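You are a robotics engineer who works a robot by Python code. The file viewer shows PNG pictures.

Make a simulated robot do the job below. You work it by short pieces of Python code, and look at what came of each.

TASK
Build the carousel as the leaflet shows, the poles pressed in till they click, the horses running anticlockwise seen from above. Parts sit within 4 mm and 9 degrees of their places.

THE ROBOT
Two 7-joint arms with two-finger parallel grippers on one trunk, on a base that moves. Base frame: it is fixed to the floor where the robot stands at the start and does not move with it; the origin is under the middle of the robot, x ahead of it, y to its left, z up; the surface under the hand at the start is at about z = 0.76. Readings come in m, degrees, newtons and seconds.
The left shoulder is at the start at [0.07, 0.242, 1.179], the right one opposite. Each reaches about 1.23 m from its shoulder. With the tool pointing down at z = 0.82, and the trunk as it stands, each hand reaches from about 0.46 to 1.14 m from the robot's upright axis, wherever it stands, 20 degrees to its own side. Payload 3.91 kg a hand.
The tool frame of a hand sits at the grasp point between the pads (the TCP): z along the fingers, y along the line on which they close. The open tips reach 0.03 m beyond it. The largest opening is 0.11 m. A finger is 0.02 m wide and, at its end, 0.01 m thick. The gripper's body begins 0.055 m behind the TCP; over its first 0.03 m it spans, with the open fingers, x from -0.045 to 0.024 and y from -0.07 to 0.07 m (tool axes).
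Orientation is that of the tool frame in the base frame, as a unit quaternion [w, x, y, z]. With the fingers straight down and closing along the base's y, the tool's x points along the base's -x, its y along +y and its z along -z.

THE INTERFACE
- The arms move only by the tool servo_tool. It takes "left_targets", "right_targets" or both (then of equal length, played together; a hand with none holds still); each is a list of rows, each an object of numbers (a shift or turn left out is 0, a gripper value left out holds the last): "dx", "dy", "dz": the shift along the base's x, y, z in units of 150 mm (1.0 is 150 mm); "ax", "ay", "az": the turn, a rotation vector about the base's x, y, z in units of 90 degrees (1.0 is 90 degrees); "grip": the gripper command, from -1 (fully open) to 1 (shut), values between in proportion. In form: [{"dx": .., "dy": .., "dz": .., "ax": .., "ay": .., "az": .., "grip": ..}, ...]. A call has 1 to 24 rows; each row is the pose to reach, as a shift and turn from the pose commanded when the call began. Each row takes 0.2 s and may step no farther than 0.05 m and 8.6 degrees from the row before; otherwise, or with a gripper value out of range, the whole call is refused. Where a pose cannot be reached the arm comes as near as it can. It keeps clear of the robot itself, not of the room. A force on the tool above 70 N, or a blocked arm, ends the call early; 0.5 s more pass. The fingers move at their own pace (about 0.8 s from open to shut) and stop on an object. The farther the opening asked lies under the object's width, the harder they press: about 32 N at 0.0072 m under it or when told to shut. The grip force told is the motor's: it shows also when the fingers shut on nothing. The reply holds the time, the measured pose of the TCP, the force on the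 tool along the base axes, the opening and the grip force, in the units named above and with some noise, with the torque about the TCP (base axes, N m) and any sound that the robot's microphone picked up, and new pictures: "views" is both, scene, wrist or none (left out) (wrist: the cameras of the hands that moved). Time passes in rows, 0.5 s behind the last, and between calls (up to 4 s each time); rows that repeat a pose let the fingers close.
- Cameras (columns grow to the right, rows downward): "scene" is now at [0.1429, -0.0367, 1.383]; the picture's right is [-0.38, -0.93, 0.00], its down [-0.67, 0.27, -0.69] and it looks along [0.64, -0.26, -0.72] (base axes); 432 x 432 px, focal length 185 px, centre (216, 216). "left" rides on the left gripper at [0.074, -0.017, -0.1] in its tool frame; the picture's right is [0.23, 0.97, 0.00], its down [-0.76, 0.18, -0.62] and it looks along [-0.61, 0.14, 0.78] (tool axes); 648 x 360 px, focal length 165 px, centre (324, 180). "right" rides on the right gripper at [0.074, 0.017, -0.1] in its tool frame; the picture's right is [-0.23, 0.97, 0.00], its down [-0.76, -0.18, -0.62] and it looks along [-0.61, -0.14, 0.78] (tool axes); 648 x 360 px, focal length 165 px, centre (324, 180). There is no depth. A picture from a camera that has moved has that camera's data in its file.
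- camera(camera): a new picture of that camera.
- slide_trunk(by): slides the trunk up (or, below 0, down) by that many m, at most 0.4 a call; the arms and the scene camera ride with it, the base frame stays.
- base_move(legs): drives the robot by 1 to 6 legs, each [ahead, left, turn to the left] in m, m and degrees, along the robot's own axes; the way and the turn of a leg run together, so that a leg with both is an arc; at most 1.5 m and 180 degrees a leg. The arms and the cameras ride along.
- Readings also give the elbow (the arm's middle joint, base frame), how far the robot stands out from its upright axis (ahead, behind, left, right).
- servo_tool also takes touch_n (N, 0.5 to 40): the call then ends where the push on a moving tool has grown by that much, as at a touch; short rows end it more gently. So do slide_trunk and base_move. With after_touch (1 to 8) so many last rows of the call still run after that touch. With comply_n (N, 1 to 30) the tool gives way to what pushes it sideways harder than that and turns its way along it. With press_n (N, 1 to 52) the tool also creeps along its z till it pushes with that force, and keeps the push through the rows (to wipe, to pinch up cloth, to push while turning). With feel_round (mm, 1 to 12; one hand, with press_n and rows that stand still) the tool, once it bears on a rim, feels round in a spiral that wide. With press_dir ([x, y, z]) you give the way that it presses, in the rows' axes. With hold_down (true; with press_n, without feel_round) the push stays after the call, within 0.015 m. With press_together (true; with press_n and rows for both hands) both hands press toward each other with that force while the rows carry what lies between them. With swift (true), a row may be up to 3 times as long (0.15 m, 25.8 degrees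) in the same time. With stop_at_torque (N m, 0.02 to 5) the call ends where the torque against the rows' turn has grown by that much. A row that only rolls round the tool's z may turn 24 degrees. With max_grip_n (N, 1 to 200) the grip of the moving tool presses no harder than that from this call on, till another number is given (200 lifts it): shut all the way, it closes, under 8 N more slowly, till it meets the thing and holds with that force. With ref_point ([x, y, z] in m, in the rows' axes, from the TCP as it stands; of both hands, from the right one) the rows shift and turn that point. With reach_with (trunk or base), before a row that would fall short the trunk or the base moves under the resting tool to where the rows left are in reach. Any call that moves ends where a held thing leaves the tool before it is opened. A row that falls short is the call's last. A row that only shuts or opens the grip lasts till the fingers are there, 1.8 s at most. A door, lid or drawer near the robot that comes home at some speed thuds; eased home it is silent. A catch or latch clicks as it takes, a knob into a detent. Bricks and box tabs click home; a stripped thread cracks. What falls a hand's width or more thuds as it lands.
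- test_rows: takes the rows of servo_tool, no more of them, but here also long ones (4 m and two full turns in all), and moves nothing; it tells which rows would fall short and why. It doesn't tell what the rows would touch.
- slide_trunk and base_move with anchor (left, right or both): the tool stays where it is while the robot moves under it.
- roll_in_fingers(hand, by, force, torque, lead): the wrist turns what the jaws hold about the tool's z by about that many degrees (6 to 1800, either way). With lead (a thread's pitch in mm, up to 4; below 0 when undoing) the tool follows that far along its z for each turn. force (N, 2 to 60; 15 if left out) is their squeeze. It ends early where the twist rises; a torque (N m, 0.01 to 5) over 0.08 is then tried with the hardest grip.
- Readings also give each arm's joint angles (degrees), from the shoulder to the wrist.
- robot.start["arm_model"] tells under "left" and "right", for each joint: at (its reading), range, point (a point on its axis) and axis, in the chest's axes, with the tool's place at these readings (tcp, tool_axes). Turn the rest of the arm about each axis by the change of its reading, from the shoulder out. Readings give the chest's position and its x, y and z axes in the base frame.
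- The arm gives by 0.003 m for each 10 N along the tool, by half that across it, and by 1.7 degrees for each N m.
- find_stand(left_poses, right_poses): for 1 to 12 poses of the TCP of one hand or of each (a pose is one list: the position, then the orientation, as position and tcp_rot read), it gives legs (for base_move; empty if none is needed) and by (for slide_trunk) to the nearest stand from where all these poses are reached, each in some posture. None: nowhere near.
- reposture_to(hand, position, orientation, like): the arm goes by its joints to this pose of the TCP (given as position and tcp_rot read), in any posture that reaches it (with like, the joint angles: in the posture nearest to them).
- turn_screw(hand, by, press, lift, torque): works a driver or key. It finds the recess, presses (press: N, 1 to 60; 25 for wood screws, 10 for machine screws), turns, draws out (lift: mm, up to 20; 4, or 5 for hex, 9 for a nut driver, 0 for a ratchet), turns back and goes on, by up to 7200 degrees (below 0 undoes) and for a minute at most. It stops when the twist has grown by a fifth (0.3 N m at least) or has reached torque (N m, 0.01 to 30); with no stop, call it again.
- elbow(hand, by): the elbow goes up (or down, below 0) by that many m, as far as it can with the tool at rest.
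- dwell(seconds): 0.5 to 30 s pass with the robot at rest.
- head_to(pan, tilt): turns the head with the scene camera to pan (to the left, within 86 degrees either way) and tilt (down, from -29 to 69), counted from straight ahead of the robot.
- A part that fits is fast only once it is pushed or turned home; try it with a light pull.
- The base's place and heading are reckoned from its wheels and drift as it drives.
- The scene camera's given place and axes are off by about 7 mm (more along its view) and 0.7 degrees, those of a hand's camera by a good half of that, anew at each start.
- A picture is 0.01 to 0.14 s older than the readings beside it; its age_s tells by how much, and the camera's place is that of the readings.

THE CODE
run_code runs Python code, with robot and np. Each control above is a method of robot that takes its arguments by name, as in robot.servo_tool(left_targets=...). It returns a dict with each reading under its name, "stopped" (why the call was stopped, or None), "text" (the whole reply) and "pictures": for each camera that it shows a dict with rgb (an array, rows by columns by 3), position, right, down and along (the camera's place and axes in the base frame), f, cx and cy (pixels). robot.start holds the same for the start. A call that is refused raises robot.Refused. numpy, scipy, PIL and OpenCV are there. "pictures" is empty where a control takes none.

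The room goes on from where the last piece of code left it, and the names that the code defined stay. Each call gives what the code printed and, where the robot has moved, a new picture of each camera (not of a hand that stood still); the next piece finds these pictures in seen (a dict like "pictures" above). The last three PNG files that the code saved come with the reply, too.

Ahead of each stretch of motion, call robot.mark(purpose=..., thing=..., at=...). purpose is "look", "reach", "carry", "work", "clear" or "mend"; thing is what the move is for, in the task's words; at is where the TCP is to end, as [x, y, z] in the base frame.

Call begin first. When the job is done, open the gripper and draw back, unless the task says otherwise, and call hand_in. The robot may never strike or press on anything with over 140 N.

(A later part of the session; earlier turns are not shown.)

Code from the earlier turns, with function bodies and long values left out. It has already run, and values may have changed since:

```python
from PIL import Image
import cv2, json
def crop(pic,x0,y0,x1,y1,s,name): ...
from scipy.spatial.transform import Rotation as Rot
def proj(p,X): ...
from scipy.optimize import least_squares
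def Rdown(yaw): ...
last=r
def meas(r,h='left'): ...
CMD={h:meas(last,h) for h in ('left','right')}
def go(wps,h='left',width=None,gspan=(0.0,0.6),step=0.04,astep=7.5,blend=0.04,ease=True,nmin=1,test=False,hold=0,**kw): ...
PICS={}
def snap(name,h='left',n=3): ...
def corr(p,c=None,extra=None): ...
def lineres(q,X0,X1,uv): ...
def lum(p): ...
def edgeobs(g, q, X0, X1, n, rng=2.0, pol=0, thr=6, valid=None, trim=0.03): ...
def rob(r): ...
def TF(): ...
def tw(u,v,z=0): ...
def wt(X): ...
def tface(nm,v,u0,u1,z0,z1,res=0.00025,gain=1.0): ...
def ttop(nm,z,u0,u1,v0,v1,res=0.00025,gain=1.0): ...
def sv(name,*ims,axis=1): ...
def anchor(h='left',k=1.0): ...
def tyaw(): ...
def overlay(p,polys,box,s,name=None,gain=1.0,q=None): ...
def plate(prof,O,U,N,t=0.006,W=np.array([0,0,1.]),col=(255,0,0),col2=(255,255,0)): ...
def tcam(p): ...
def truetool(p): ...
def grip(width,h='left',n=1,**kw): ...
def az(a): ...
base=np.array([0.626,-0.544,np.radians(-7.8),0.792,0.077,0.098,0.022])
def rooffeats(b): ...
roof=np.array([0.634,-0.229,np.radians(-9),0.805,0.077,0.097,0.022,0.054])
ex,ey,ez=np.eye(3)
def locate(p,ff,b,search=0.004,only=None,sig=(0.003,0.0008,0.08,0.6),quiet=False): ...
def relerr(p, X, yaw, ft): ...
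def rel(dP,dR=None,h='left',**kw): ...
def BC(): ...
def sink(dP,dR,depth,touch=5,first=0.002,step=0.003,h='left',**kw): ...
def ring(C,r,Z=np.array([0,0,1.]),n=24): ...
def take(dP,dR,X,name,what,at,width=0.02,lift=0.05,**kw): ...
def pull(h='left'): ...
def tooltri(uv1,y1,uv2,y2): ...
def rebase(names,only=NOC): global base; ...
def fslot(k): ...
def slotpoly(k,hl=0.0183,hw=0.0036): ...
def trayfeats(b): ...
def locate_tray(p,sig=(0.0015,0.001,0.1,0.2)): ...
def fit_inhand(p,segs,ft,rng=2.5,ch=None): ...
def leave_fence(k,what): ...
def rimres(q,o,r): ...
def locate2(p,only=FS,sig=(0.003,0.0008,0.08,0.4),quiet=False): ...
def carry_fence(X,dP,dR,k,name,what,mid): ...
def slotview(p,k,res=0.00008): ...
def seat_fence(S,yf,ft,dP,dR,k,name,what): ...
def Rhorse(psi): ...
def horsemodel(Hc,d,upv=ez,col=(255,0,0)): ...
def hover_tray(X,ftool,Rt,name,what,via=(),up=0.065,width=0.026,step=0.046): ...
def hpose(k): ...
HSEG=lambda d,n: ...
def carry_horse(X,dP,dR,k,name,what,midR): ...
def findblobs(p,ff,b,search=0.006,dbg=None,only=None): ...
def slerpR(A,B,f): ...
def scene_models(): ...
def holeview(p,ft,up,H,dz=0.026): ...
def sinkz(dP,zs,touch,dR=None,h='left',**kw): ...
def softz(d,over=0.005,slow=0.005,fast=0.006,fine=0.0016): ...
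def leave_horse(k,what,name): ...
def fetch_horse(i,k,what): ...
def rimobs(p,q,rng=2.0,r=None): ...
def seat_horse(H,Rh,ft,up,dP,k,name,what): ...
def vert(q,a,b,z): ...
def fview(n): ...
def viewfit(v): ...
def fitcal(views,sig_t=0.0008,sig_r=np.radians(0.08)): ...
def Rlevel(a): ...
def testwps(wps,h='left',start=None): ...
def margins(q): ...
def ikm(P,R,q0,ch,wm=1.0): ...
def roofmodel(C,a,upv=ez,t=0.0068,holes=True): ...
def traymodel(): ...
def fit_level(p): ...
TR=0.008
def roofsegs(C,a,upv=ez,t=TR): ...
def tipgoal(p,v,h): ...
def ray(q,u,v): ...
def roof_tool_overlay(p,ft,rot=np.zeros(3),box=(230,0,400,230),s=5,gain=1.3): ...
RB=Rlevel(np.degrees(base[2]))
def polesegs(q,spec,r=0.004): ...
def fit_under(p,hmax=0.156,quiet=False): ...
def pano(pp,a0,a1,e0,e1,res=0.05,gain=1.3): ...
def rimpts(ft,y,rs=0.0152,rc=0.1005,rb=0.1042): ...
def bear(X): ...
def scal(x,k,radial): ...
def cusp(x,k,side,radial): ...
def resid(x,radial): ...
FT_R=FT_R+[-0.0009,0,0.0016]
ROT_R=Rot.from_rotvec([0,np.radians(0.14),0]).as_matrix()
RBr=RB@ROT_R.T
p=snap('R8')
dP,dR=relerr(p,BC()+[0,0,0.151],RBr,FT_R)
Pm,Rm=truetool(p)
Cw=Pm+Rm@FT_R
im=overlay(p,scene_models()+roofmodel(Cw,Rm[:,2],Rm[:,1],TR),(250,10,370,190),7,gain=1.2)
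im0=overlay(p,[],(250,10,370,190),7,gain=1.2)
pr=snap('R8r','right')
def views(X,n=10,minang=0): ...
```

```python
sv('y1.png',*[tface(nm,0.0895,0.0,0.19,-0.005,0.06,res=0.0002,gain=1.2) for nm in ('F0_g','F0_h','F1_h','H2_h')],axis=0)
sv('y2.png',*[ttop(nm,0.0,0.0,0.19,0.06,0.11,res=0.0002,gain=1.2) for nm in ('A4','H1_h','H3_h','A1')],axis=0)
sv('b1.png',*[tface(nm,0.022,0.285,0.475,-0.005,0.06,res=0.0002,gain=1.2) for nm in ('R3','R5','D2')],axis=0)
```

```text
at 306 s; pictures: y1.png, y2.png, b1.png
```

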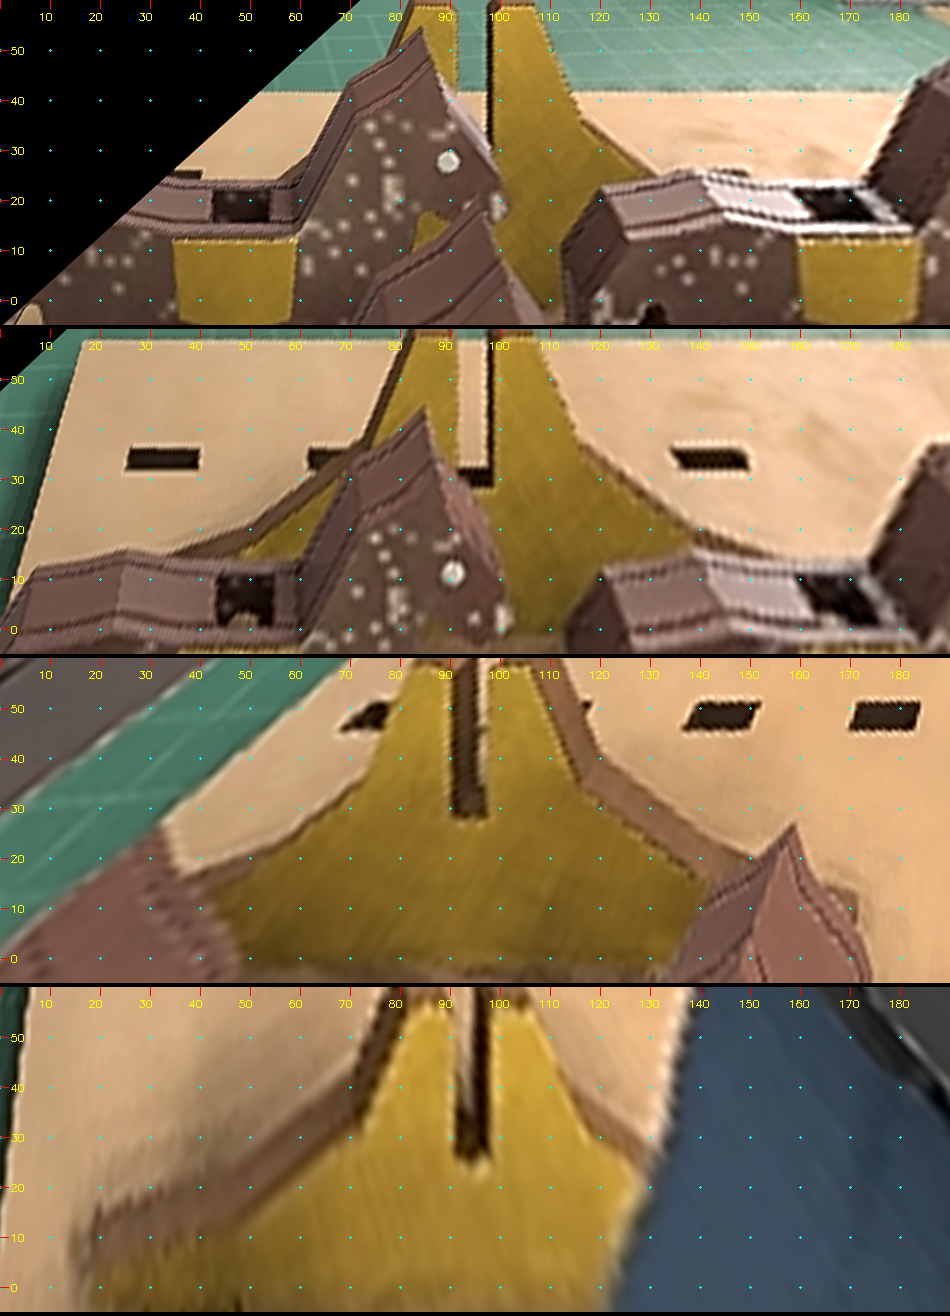

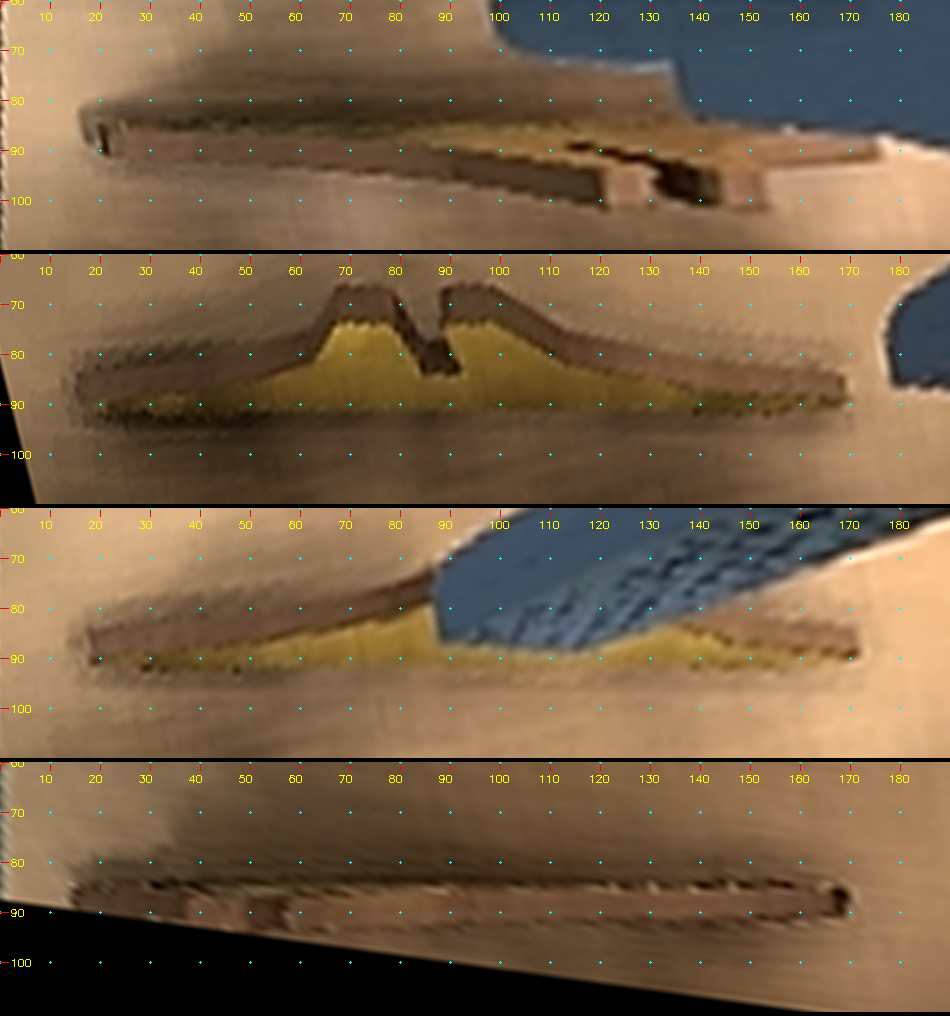

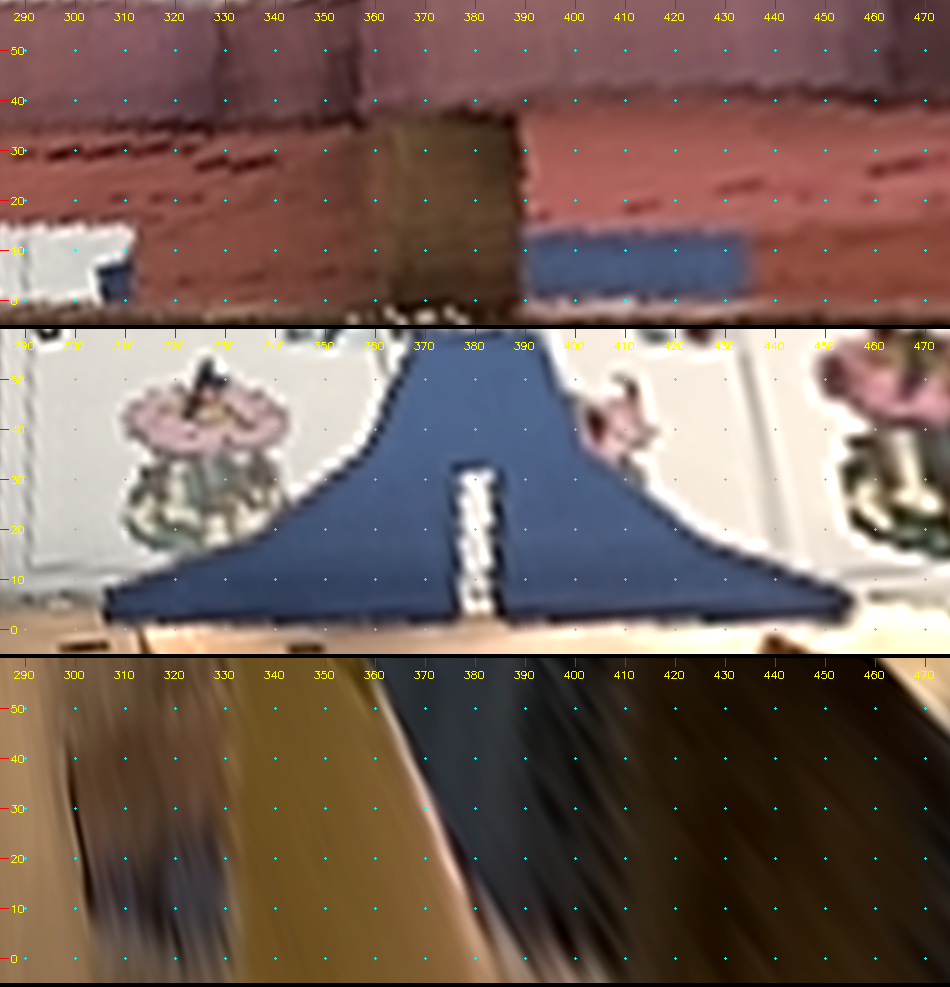

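```python
def crestprof(s,kind):
    L,h0,u1,h1,u2,h2,u3,H,sw,sh=s
    if kind=='y': half=[(0,0),(L,0),(L,h0),(u1,h1),(u2,h2),(u3,H),(sw,H),(sw,sh),(0,sh)]
    else: half=[(0,sh),(sw,sh),(sw,0),(L,0),(L,h0),(u1,h1),(u2,h2),(u3,H),(0,H)]
    half=np.array(half); return np.r_[half,half[::-1]*[-1,1]]
CS=np.array([0.076,0.007,0.046,0.018,0.022,0.036,0.0125,0.060,0.0037,0.030])
O,U,V=TF()
YX=tw(0.094,0.088,0); BX=tw(0.380,0.020,0)
ims=[]
for nm in ('H1_h','F1_h','A4','F0_h'):
    pp=PICS[nm]; m=plate(crestprof(CS,'y'),YX,U,V); uv=proj(corr(pp),np.concatenate([a for a,c in m])); c=uv.mean(0).astype(int)
    x0=max(0,c[0]-70); y0=max(0,c[1]-70); ims.append(overlay(pp,m,(x0,y0,x0+140,y0+140),5,gain=1.2))
Image.fromarray(np.concatenate([np.concatenate(ims[:2],1),np.concatenate(ims[2:],1)],0)).save('y3.png')
print(Rdown(80.8).round(2))
P0,R0=meas(last); RV=Rdown(tyaw())
FT_C=np.array([0,0,0.056])
G=YX+[0,0,0.056]
CMD['left']=(P0,R0)
wpsY=[(P0-az(base[2])*0.048,RB),(np.array([0.475,-0.46,0.985]),RB),(np.array([0.56,-0.29,1.0]),slerpR(RB,RV,0.15)),(np.array([0.68,-0.12,0.98]),slerpR(RB,RV,0.65)),(G+[0,0,0.075],RV)]
print(go(wpsY,test=True))
```

```text
[[ 0.16  0.99  0.  ]
 [ 0.99 -0.16  0.  ]
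 [ 0.    0.   -1.  ]]
every row is in reach
at 306 s; pictures: scene, y3.png
```

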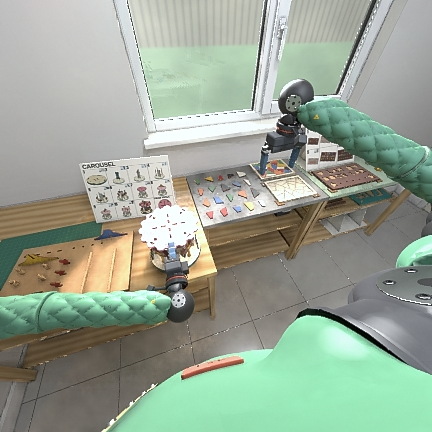

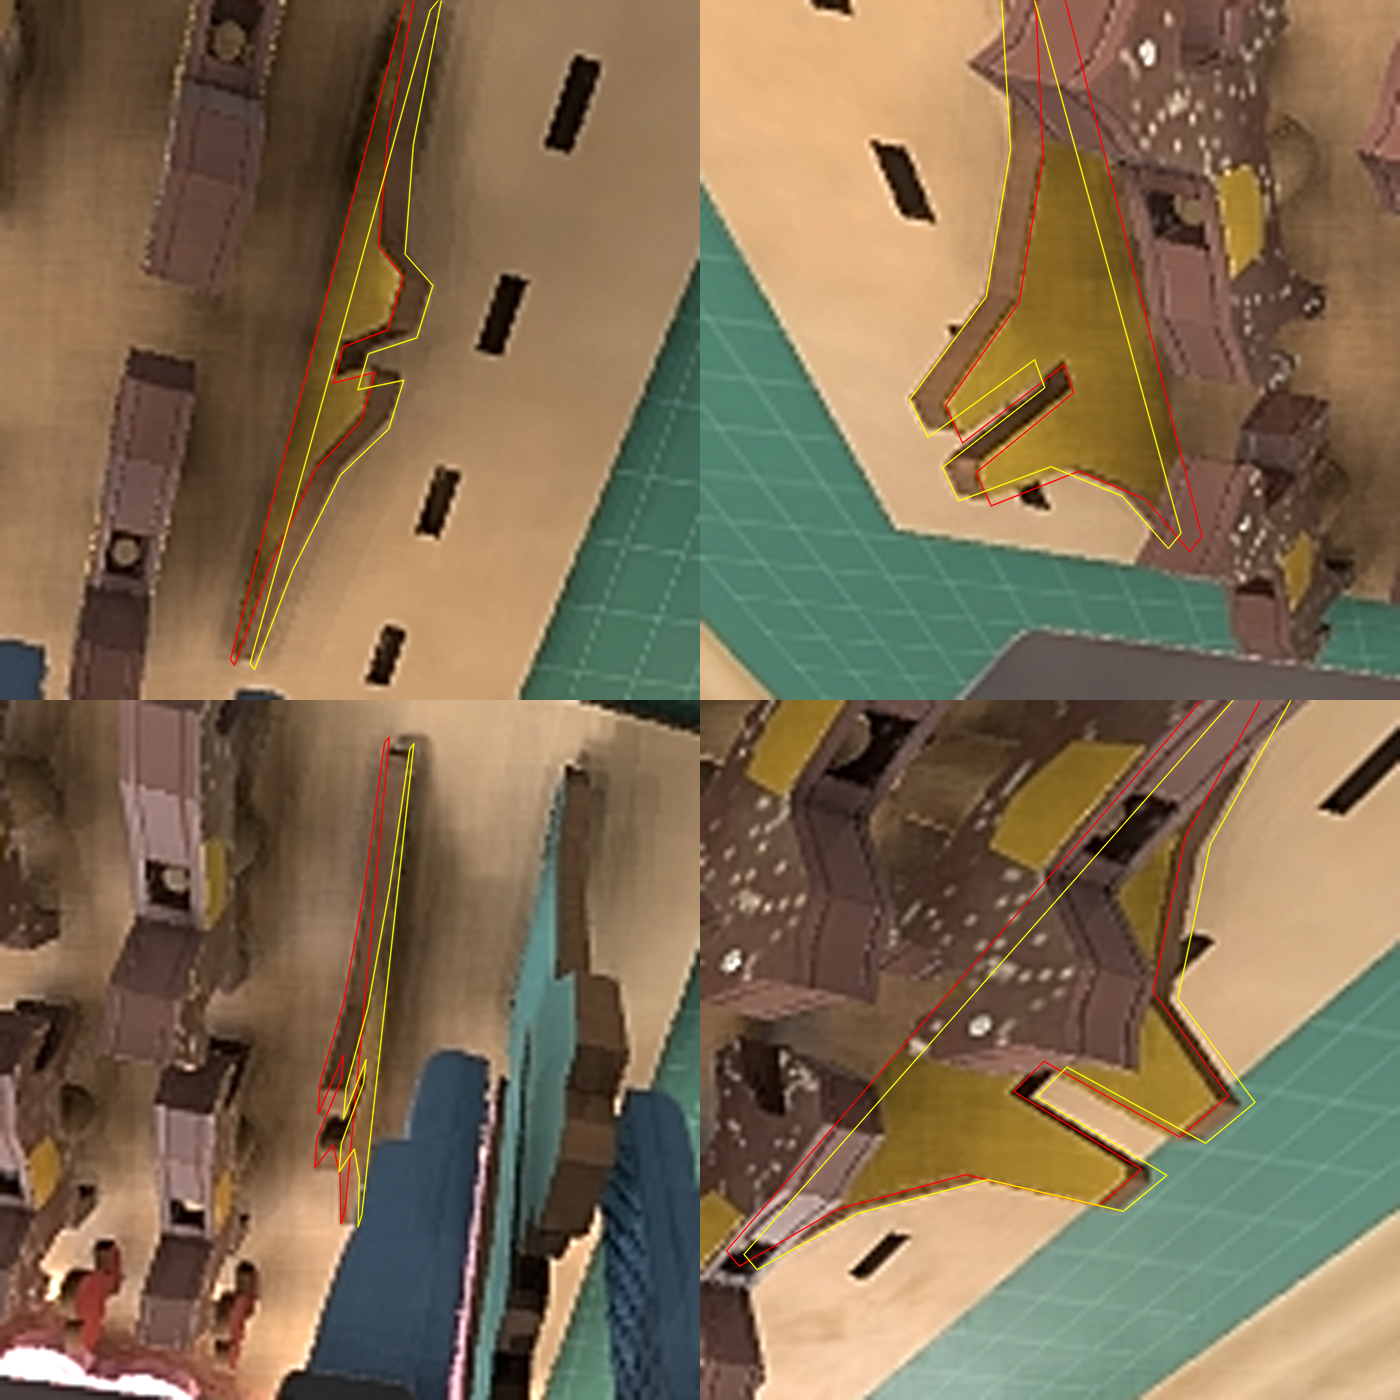

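```python
robot.mark(purpose='clear',thing='roof',at=wpsY[0][0].round(3).tolist())
grip(0.028)
go(wpsY[:1],step=0.025)
p=snap('R9')
im0=overlay(p,[],(130,0,380,230),5,gain=1.2); Image.fromarray(im0).save('r9.png')
dP,dR=hover_tray(YX,FT_C,tyaw(),'Y_h','yellow crest',via=wpsY[1:4],up=0.075,width=0.026)
p=PICS['Y_h']
Image.fromarray(overlay(p,plate(crestprof(CS,'y'),YX,U,V),(250,40,400,200),6,gain=1.2)).save('y4.png')
```

```text
t306.3 l P[ 0.5071 -0.5293  0.9331] err[ 0.4 -0.1 -0.3] ang[-0.36  0.65  0.06] F[-0.1, -0.6, 0.4] M[-0.02, 0.02, -0.02] w0.0281 g0.1 q[  55   28 -109  129  -46 -101    5]  
t307.6 l P[ 0.4579 -0.5229  0.9334] err[-1.2  0.4  0. ] ang[-0.37  0.54 -0.05] F[-0.6, 0.8, -0.6] M[0.01, -0.02, 0.0] w0.0281 g0.0 q[  47   30 -105  132  -52 -100   -1]  
t312.0 l P[0.7786 0.0183 0.9078] err[-0.4 -0.4 -1.4] ang[-0.06  0.25  0.09] F[-0.2, -0.6, 0.2] M[0.0, 0.0, 0.04] w0.0264 g0.0 q[  84   61 -102   88   87  -73  -71]  
locate_tray 146 36 0 10 rms 0.76 rot [-0.01  0.06 -0.08] t [ 0.6 -0.3  0.5]
  point off [ 0.4 -1.2 73. ] turn needed [ 0.06 -0.38 -0.11]
at 312 s; pictures: scene, left, r9.png, y4.png
```

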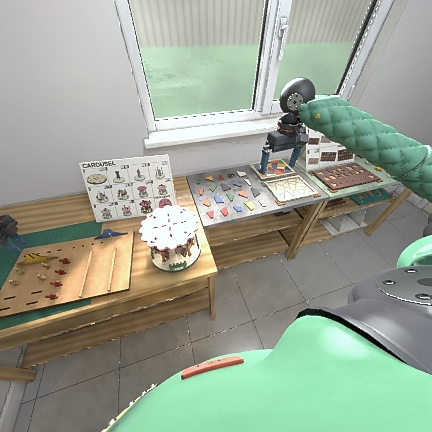

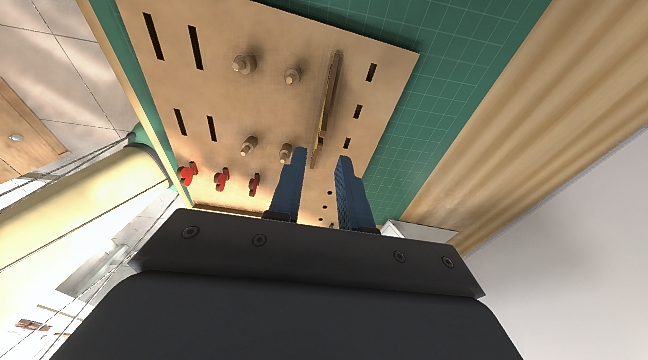

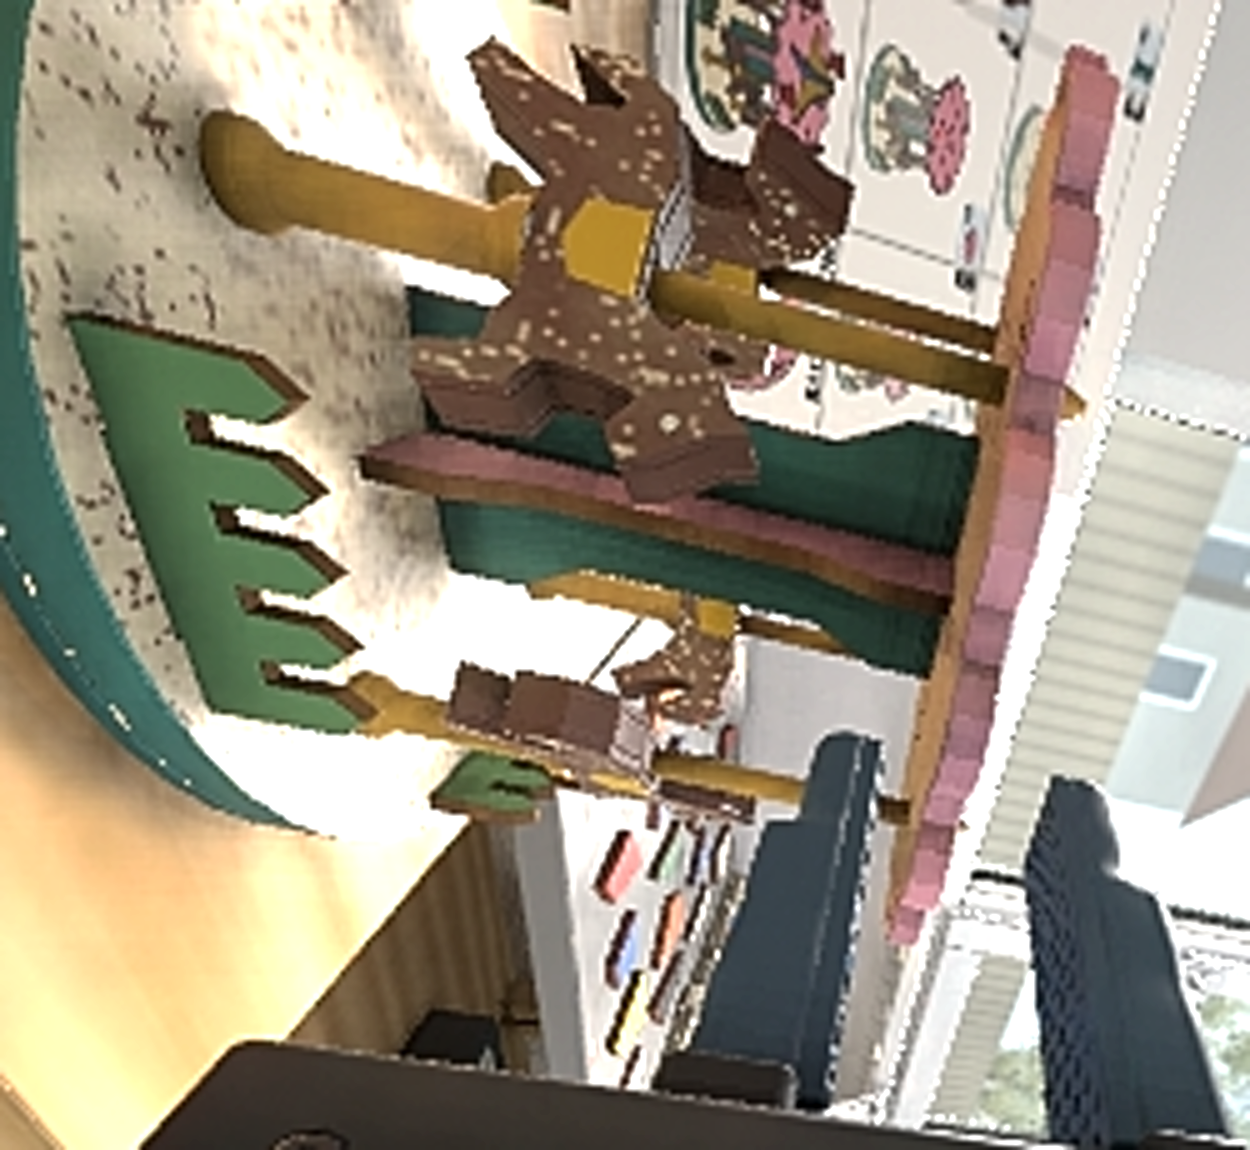

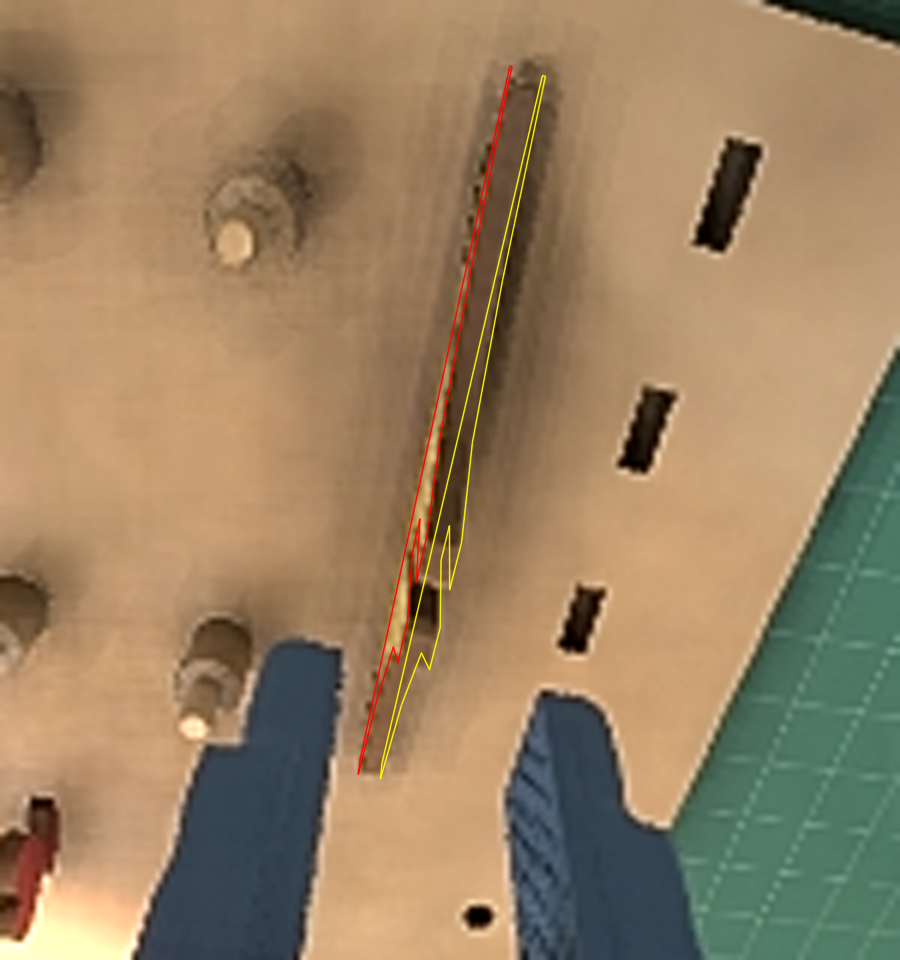

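```python
roofc=roof.copy(); roofc[:3]=base[:3]; roofc[3]=base[3]+0.1555
def RCt(): return np.array([roofc[0],roofc[1],roofc[3]])
yawT=np.degrees(roofc[2])+90
ftY,upY=take(dP,dR,YX,'Y_g','yellow crest',RCt()+[0,0,0.056],width=0.018)
p=PICS['Y_g']
im1=overlay(p,plate(crestprof(CS,'y'),YX,U,V),(270,10,380,210),6,gain=1.3)
rel([0,0,0.035],step=0.015)
p=snap('Y_l')
def crest_tool(ft,kind,Ut=np.array([1.,0,0])):
    return plate(crestprof(CS,kind),ft,Ut,np.array([0,1.,0]),W=np.array([0,0,-1.]))
im2=overlay(p,crest_tool(ftY,'y'),(270,10,380,210),6,gain=1.3,q=tcam(p))
sv('y5.png',im1,im2)
```

```text
t314.2 l P[0.7768 0.0203 0.8349] err[-1.4  0.5 -1.3] ang[0.26 0.35 0.12] F[0.4, -0.2, 0.0] M[-0.03, -0.01, -0.01] w0.0178 g0.0 q[  80   59 -104   85   86  -66  -72]  
t314.7 l P[0.7773 0.02   0.8352] err[-0.9  0.2 -1. ] ang[0.26 0.35 0.12] F[1.3, 0.0, 0.5] M[0.0, -0.05, -0.03] w0.0057 g32.1 q[  80   59 -104   85   86  -66  -72]  
locate_tray 130 30 0 0 rms 0.79 rot [0.01 0.08 0.02] t [-0.5  0.8 -1. ]
seated foot in tool [-0.0013  0.0009  0.0575] U [-1.     -0.0021 -0.0058] up [ 0.0058  0.0011 -1.    ]
t315.9 l P[0.7791 0.0205 0.8714] err[0.9 0.7 0.2] ang[0.26 0.35 0.12] F[0.5, 0.6, 0.0] M[0.01, -0.01, 0.0] w0.0057 g32.1 q[  81   60 -103   86   86  -69  -72]
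at 316 s; pictures: scene, left, y5.png
```

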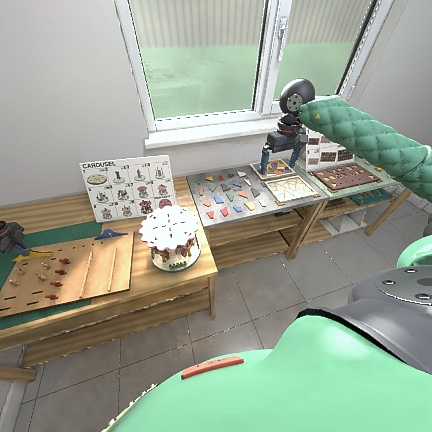

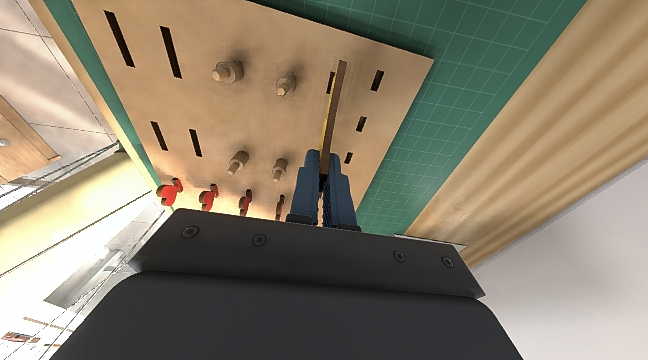

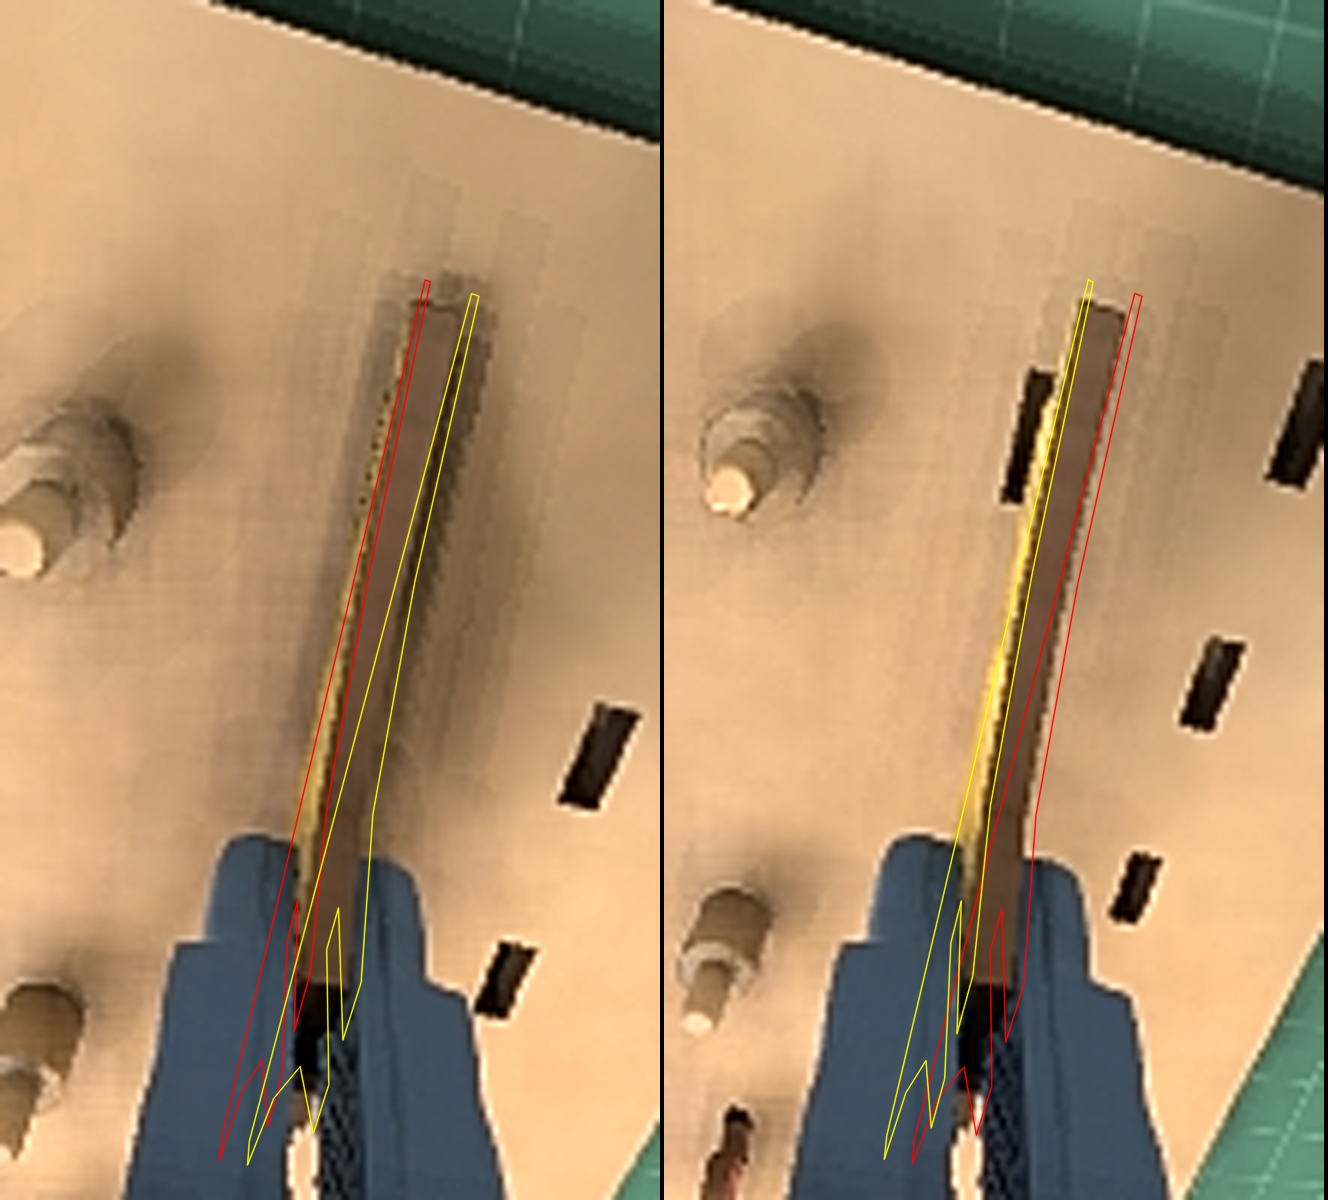

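```python
p=PICS['Y_l']; locate_tray(p)
a=ttop('Y_l',0.0,0.0,0.19,0.01,0.11,res=0.0002,gain=1.2)
def fit_crest(names,X0,kind,s0=CS,show=True):
    O,U,V=TF(); x=np.r_[0,0,s0]
    for rng in (2.0,1.0):
        obs=[]
        for nm in names:
            pp=PICS[nm]; q=corr(pp); g=pp['rgb'].astype(float); g=g[...,1]-g[...,2]*0.7 if kind=='y' else lum(pp)
            pf=crestprof(x[2:],kind); X=X0+U*x[0]+V*x[1]; side=np.sign((q['position']-X)@V)
            W=X+pf[:,:1]*U+pf[:,1:]*ez+V*0.003*side
            for i in range(len(pf)-1):
                L=np.linalg.norm(pf[i+1]-pf[i])
                if L<0.004: continue
                o=edgeobs(g,q,W[i],W[i+1],max(1,int(L/0.008)),rng,0,5,trim=0.12)
                if len(o): obs.append((q,side,i,o))
        def f(x):
            pf=crestprof(x[2:],kind); X=X0+U*x[0]+V*x[1]; R=[]
            for q,side,i,o in obs:
                W=X+pf[:,:1]*U+pf[:,1:]*ez+V*0.003*side; a,b=W[i],W[i+1]
                R.append(lineres(q,a+(b-a)*o[:,:1],a+(b-a)*o[:,1:2],o[:,2:4]))
            return np.r_[rob(np.concatenate(R)/0.25),x[:2]/0.002,(x[2:]-s0)/0.002]
        x=least_squares(f,x,x_scale=0.001).x
    print('crest fit',(x*1000).round(1),'rms',np.sqrt((f(x)**2).mean()).round(2)); return x
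for names in (['H1_h'],['F1_h'],['F0_h'],['F0_g'],['H3_h'],['H0_h'],['H1_h','F1_h','F0_h','F0_g','H3_h','H0_h']): xy=fit_crest(names,YX,'y')
Image.fromarray(a).save('y6.png')
```

```text
locate_tray 151 37 0 5 rms 0.77 rot [0.03 0.   0.01] t [ 0.2 -0.   1.2]
crest fit [-1.   0.3 74.6  7.  45.1 16.9 21.8 35.3 11.8 59.8  3.5 30. ] rms 0.55
crest fit [ 0.4 -0.3 76.   7.  45.7 17.6 22.4 34.9 12.  59.4  2.9 30. ] rms 0.83
crest fit [ 2.5 -0.7 75.6  6.  45.8 17.4 26.6 33.2 16.  59.   2.1 30. ] rms 0.99
crest fit [-0.1 -1.1 76.1  7.4 46.2 18.8 21.6 37.5 12.8 59.   4.6 30.2] rms 0.27
crest fit [-0.3  0.1 75.3  5.  44.9 15.9 21.8 34.7 13.  60.2  3.7 30. ] rms 0.62
crest fit [-1.  -0.5 75.7  6.1 44.4 16.  21.7 35.2 11.9 58.9  3.8 30. ] rms 0.82
crest fit [-0.3  0.1 75.6  6.4 44.6 17.7 21.8 36.5 12.8 59.5  4.4 29.9] rms 1.17
at 316 s; pictures: y6.png
```

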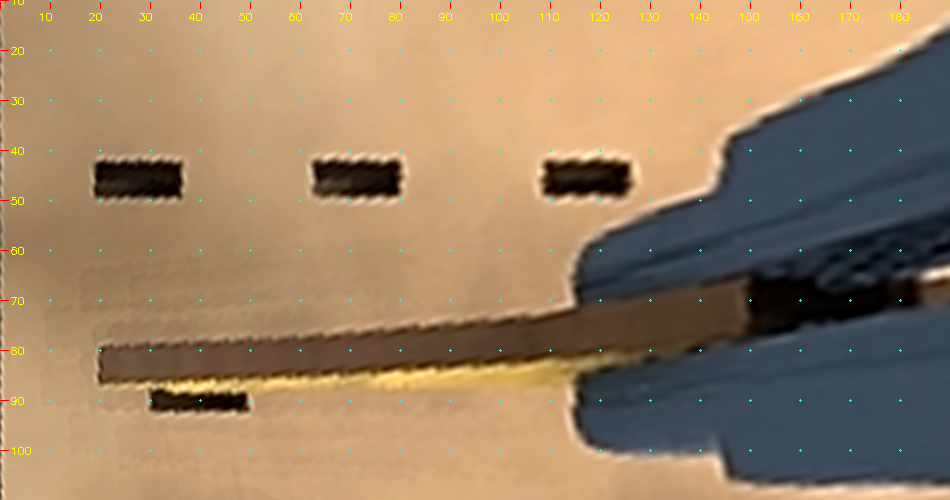

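```python
CS=np.array([0.075,0.0065,0.045,0.0175,0.022,0.0355,0.012,0.0597,0.0037,0.030])
ftY=np.array([-0.0017,-0.0002,0.0575])
RY=Rdown(yawT)
H=RCt()-RY@ftY+[0,0,0.036]
anchor(k=0.5)
wps=[(np.array([0.76,-0.07,0.97]),None),(np.array([0.66,-0.38,1.045]),RY),(H,RY)]
t=go(wps,test=True); assert t.startswith('every'),t
go(wps,step=0.046,blend=0.06)
p=snap('Y_a'); o=locate(p,rooffeats,roofc,sig=(0.003,0.0015,0.08,0.6))
dP,dR=relerr(p,RCt(),RY,ftY)
def featpolys(F):
    out=[]
    for C,a,l,w,k in F:
        if k=='c': out.append((ring(C,l),(0,255,0)))
        else:
            d=az(a); n=np.cross(ez,d); out.append((np.array([C+d*l*i+n*w*j for i,j in ((1,1),(1,-1),(-1,-1),(-1,1),(1,1))]),(0,255,0)))
    return out
im1=overlay(p,featpolys(rooffeats(roofc)),(170,0,480,220),5,gain=1.0)
Image.fromarray(im1).save('y7.png')
```

```text
t319.8 l P[ 0.6219 -0.5442  1.0251] err[-1.8 -2.1 -3.6] ang[0.01 0.16 0.11] F[0.2, 0.7, -0.4] M[0.01, 0.01, 0.0] w0.0057 g31.9 q[ 90  25 -98 112  86 -83 -10]  
locate [ 5  8  9 11] rms 0.37 rot [ 0.01 -0.01 -0.35] t [ 1.6  0.8 -2.5]
  point off [ 0.2 -1.2 31. ] turn needed [-0.15 -0.12  0.14]
at 320 s; pictures: scene, left, y7.png
```

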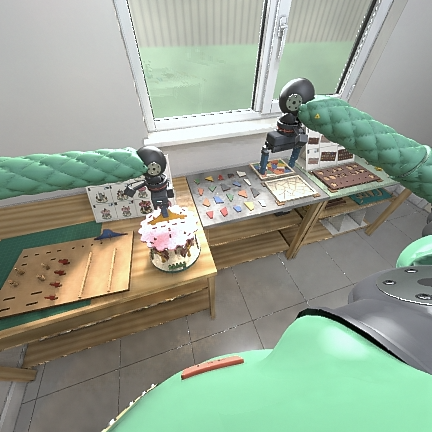

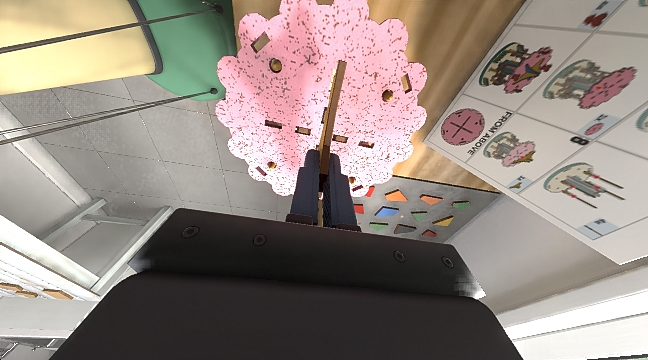

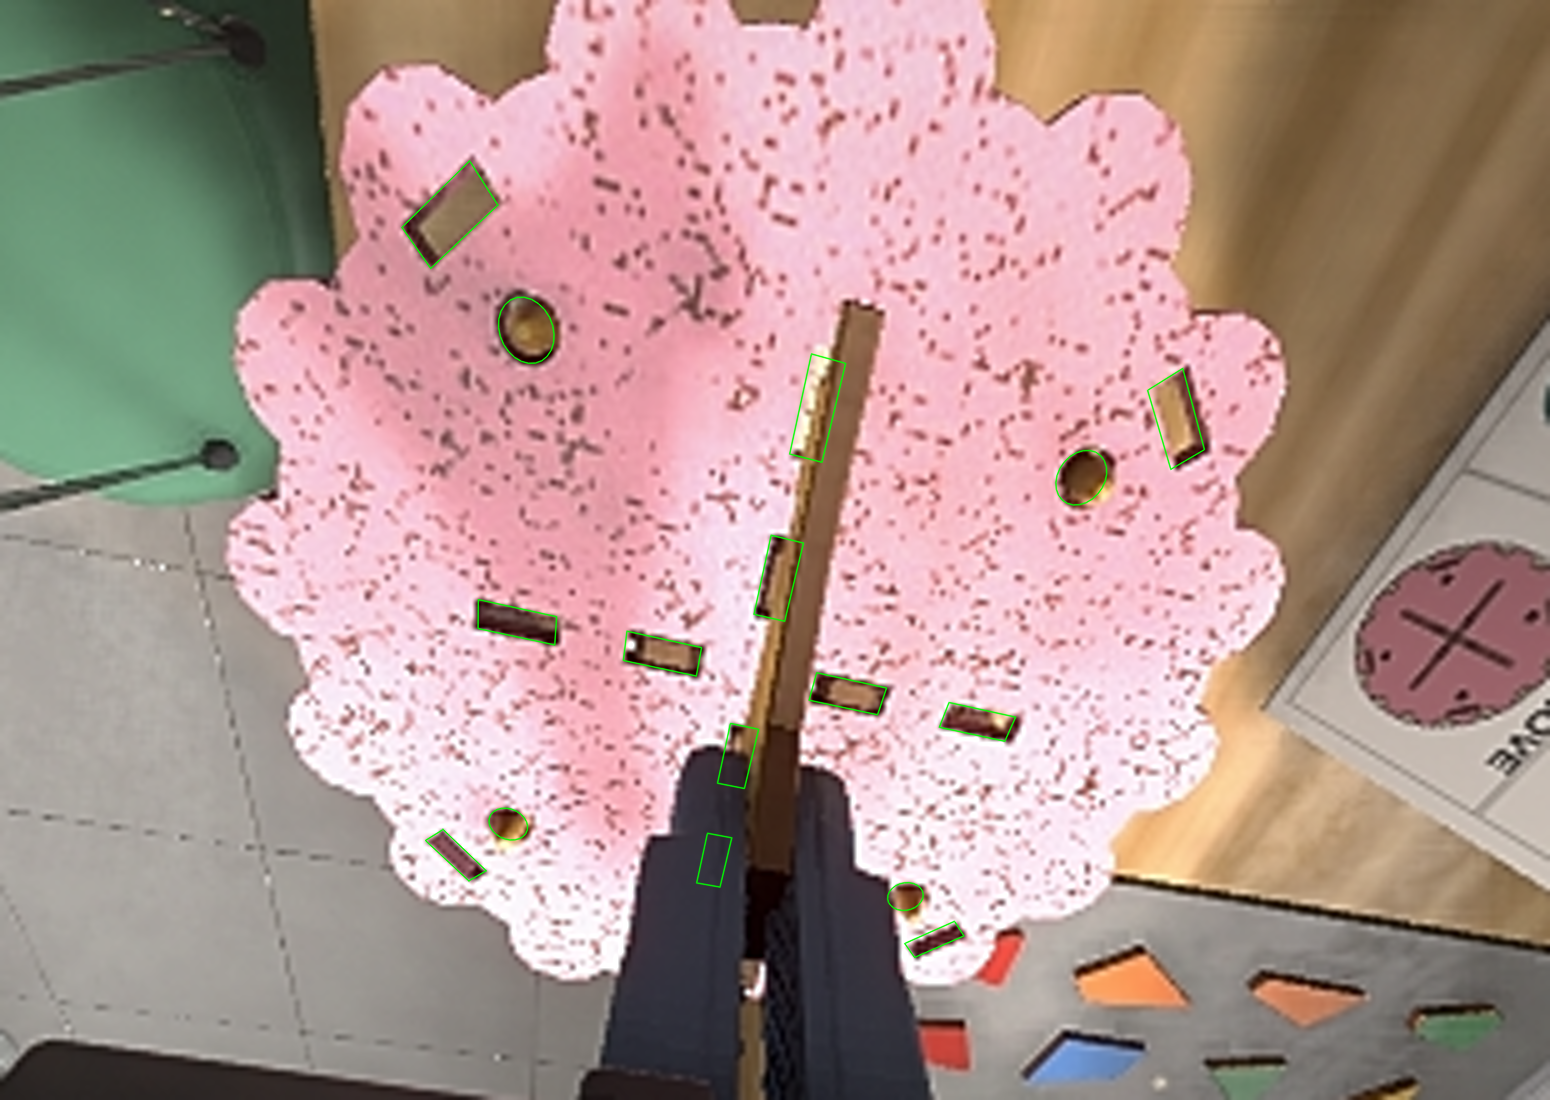

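```python
def roofedges(b):
    C=np.array([b[0],b[1],b[3]]); S=[]   # (a,b,outward normal of the material,group)
    for i,(c,a,l,w,k) in enumerate(rooffeats(b)):
        if k=='c': continue
        l={1:0.0080,2:0.0087,3:0.0093}[i%4]; w=0.0036
        d=az(a); n=np.cross(ez,d)
        for s_ in (1,-1):
            S.append((c+n*w*s_-d*l,c+n*w*s_+d*l,-n*s_,0,2)); S.append((c+d*l*s_-n*w,c+d*l*s_+n*w,-d*s_,i%4,1))
    for k in range(16):
        c=C+0.0998*az(b[2]+k*np.pi/8); Vv=np.array([c+0.0159*az(b[2]+j*np.pi/6) for j in range(13)])
        for j in range(12):
            if min(np.linalg.norm(Vv[j]-C),np.linalg.norm(Vv[j+1]-C))>0.1045: S.append((Vv[j],Vv[j+1],az(b[2]+(j+0.5)*np.pi/6),4,1))
    return S
def locate_roof(p,b=None,sig=(0.003,0.002,0.25,0.6),start=None,show=None):
    b=roofc if b is None else b; g=p['rgb'][...,2].astype(float); S=roofedges(b)
    rgb=cv2.medianBlur(p['rgb'],3).astype(float)
    sg=np.r_[np.radians([sig[2],sig[2],sig[3]]),sig[0],sig[0],sig[1],np.full(5,0.0004)]
    x=np.zeros(11)
    if start is not None: x[:6]=start
    for rng in (3.0,1.6,1.0):
        q=corr(p,None,x[:6]); obs=[]
        for a,c,nn,grp,n in S:
            m=(a+c)/2
            if (m-q['position'])@q['along']<0.03: continue
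            uv=proj(q,np.array([a,c,m+nn*0.001,m,m-nn*0.0035])); t=uv[1]-uv[0]; nrm=np.array([-t[1],t[0]])
            u=np.round(uv[4]).astype(int)
            if not(0<=u[0]<648 and 0<=u[1]<360): continue
            col=rgb[u[1],u[0]]
            if not(col[0]>150 and col[2]>105 and col[2]>=col[1]-4): continue
            pol=-np.sign(nrm@(uv[2]-uv[3]))
            o=edgeobs(g,q,a+nn*x[6+grp],c+nn*x[6+grp],n,rng,pol,12,trim=0.12)
            for r_ in o: obs.append(np.r_[a+(c-a)*r_[0],a+(c-a)*r_[1],nn,grp,r_[2:4]])
        ob=np.array(obs); gi=ob[:,9].astype(int)
        def f(x):
            q=corr(p,None,x[:6]); off=ob[:,6:9]*x[6:][gi][:,None]
            return np.r_[rob(lineres(q,ob[:,0:3]+off,ob[:,3:6]+off,ob[:,10:12])/0.25),x/sg]
        s=least_squares(f,x,x_scale=0.001); x=s.x
    p['extra']=x[:6]
    print('locate_roof n',len(ob),'rms',np.sqrt((f(x)**2).mean()).round(2),'rot',np.degrees(x[:3]).round(2),'t',(x[3:6]*1000).round(1),'size',(x[6:]*1000).round(2))
    return ob
def roofpolys(b=None): return [(np.array([a,c]),(0,200,0)) for a,c,nn,g_,n in roofedges(roofc if b is None else b)]
ob=locate_roof(p)
dP,dR=relerr(p,RCt(),RY,ftY)
im1=overlay(p,roofpolys(),(200,0,440,210),6,gain=1.0)
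for u in ob[:,10:12]: cv2.circle(im1,tuple(np.round((u-[200,0]+0.5)*6-0.5).astype(int).tolist()),2,(0,0,255),-1)
Image.fromarray(im1).save('y7.png')
crop(p,420,0,648,260,5,'leaf.png')
```

```text
locate_roof n 99 rms 0.64 rot [ 0.06  0.01 -0.32] t [ 1.   0.3 -3.4] size [ 0.09 -0.32 -0.05  0.   -0.14]
  point off [-0.4 -1.5 30. ] turn needed [-0.2  -0.14  0.11]
at 320 s; pictures: y7.png, leaf.png
```

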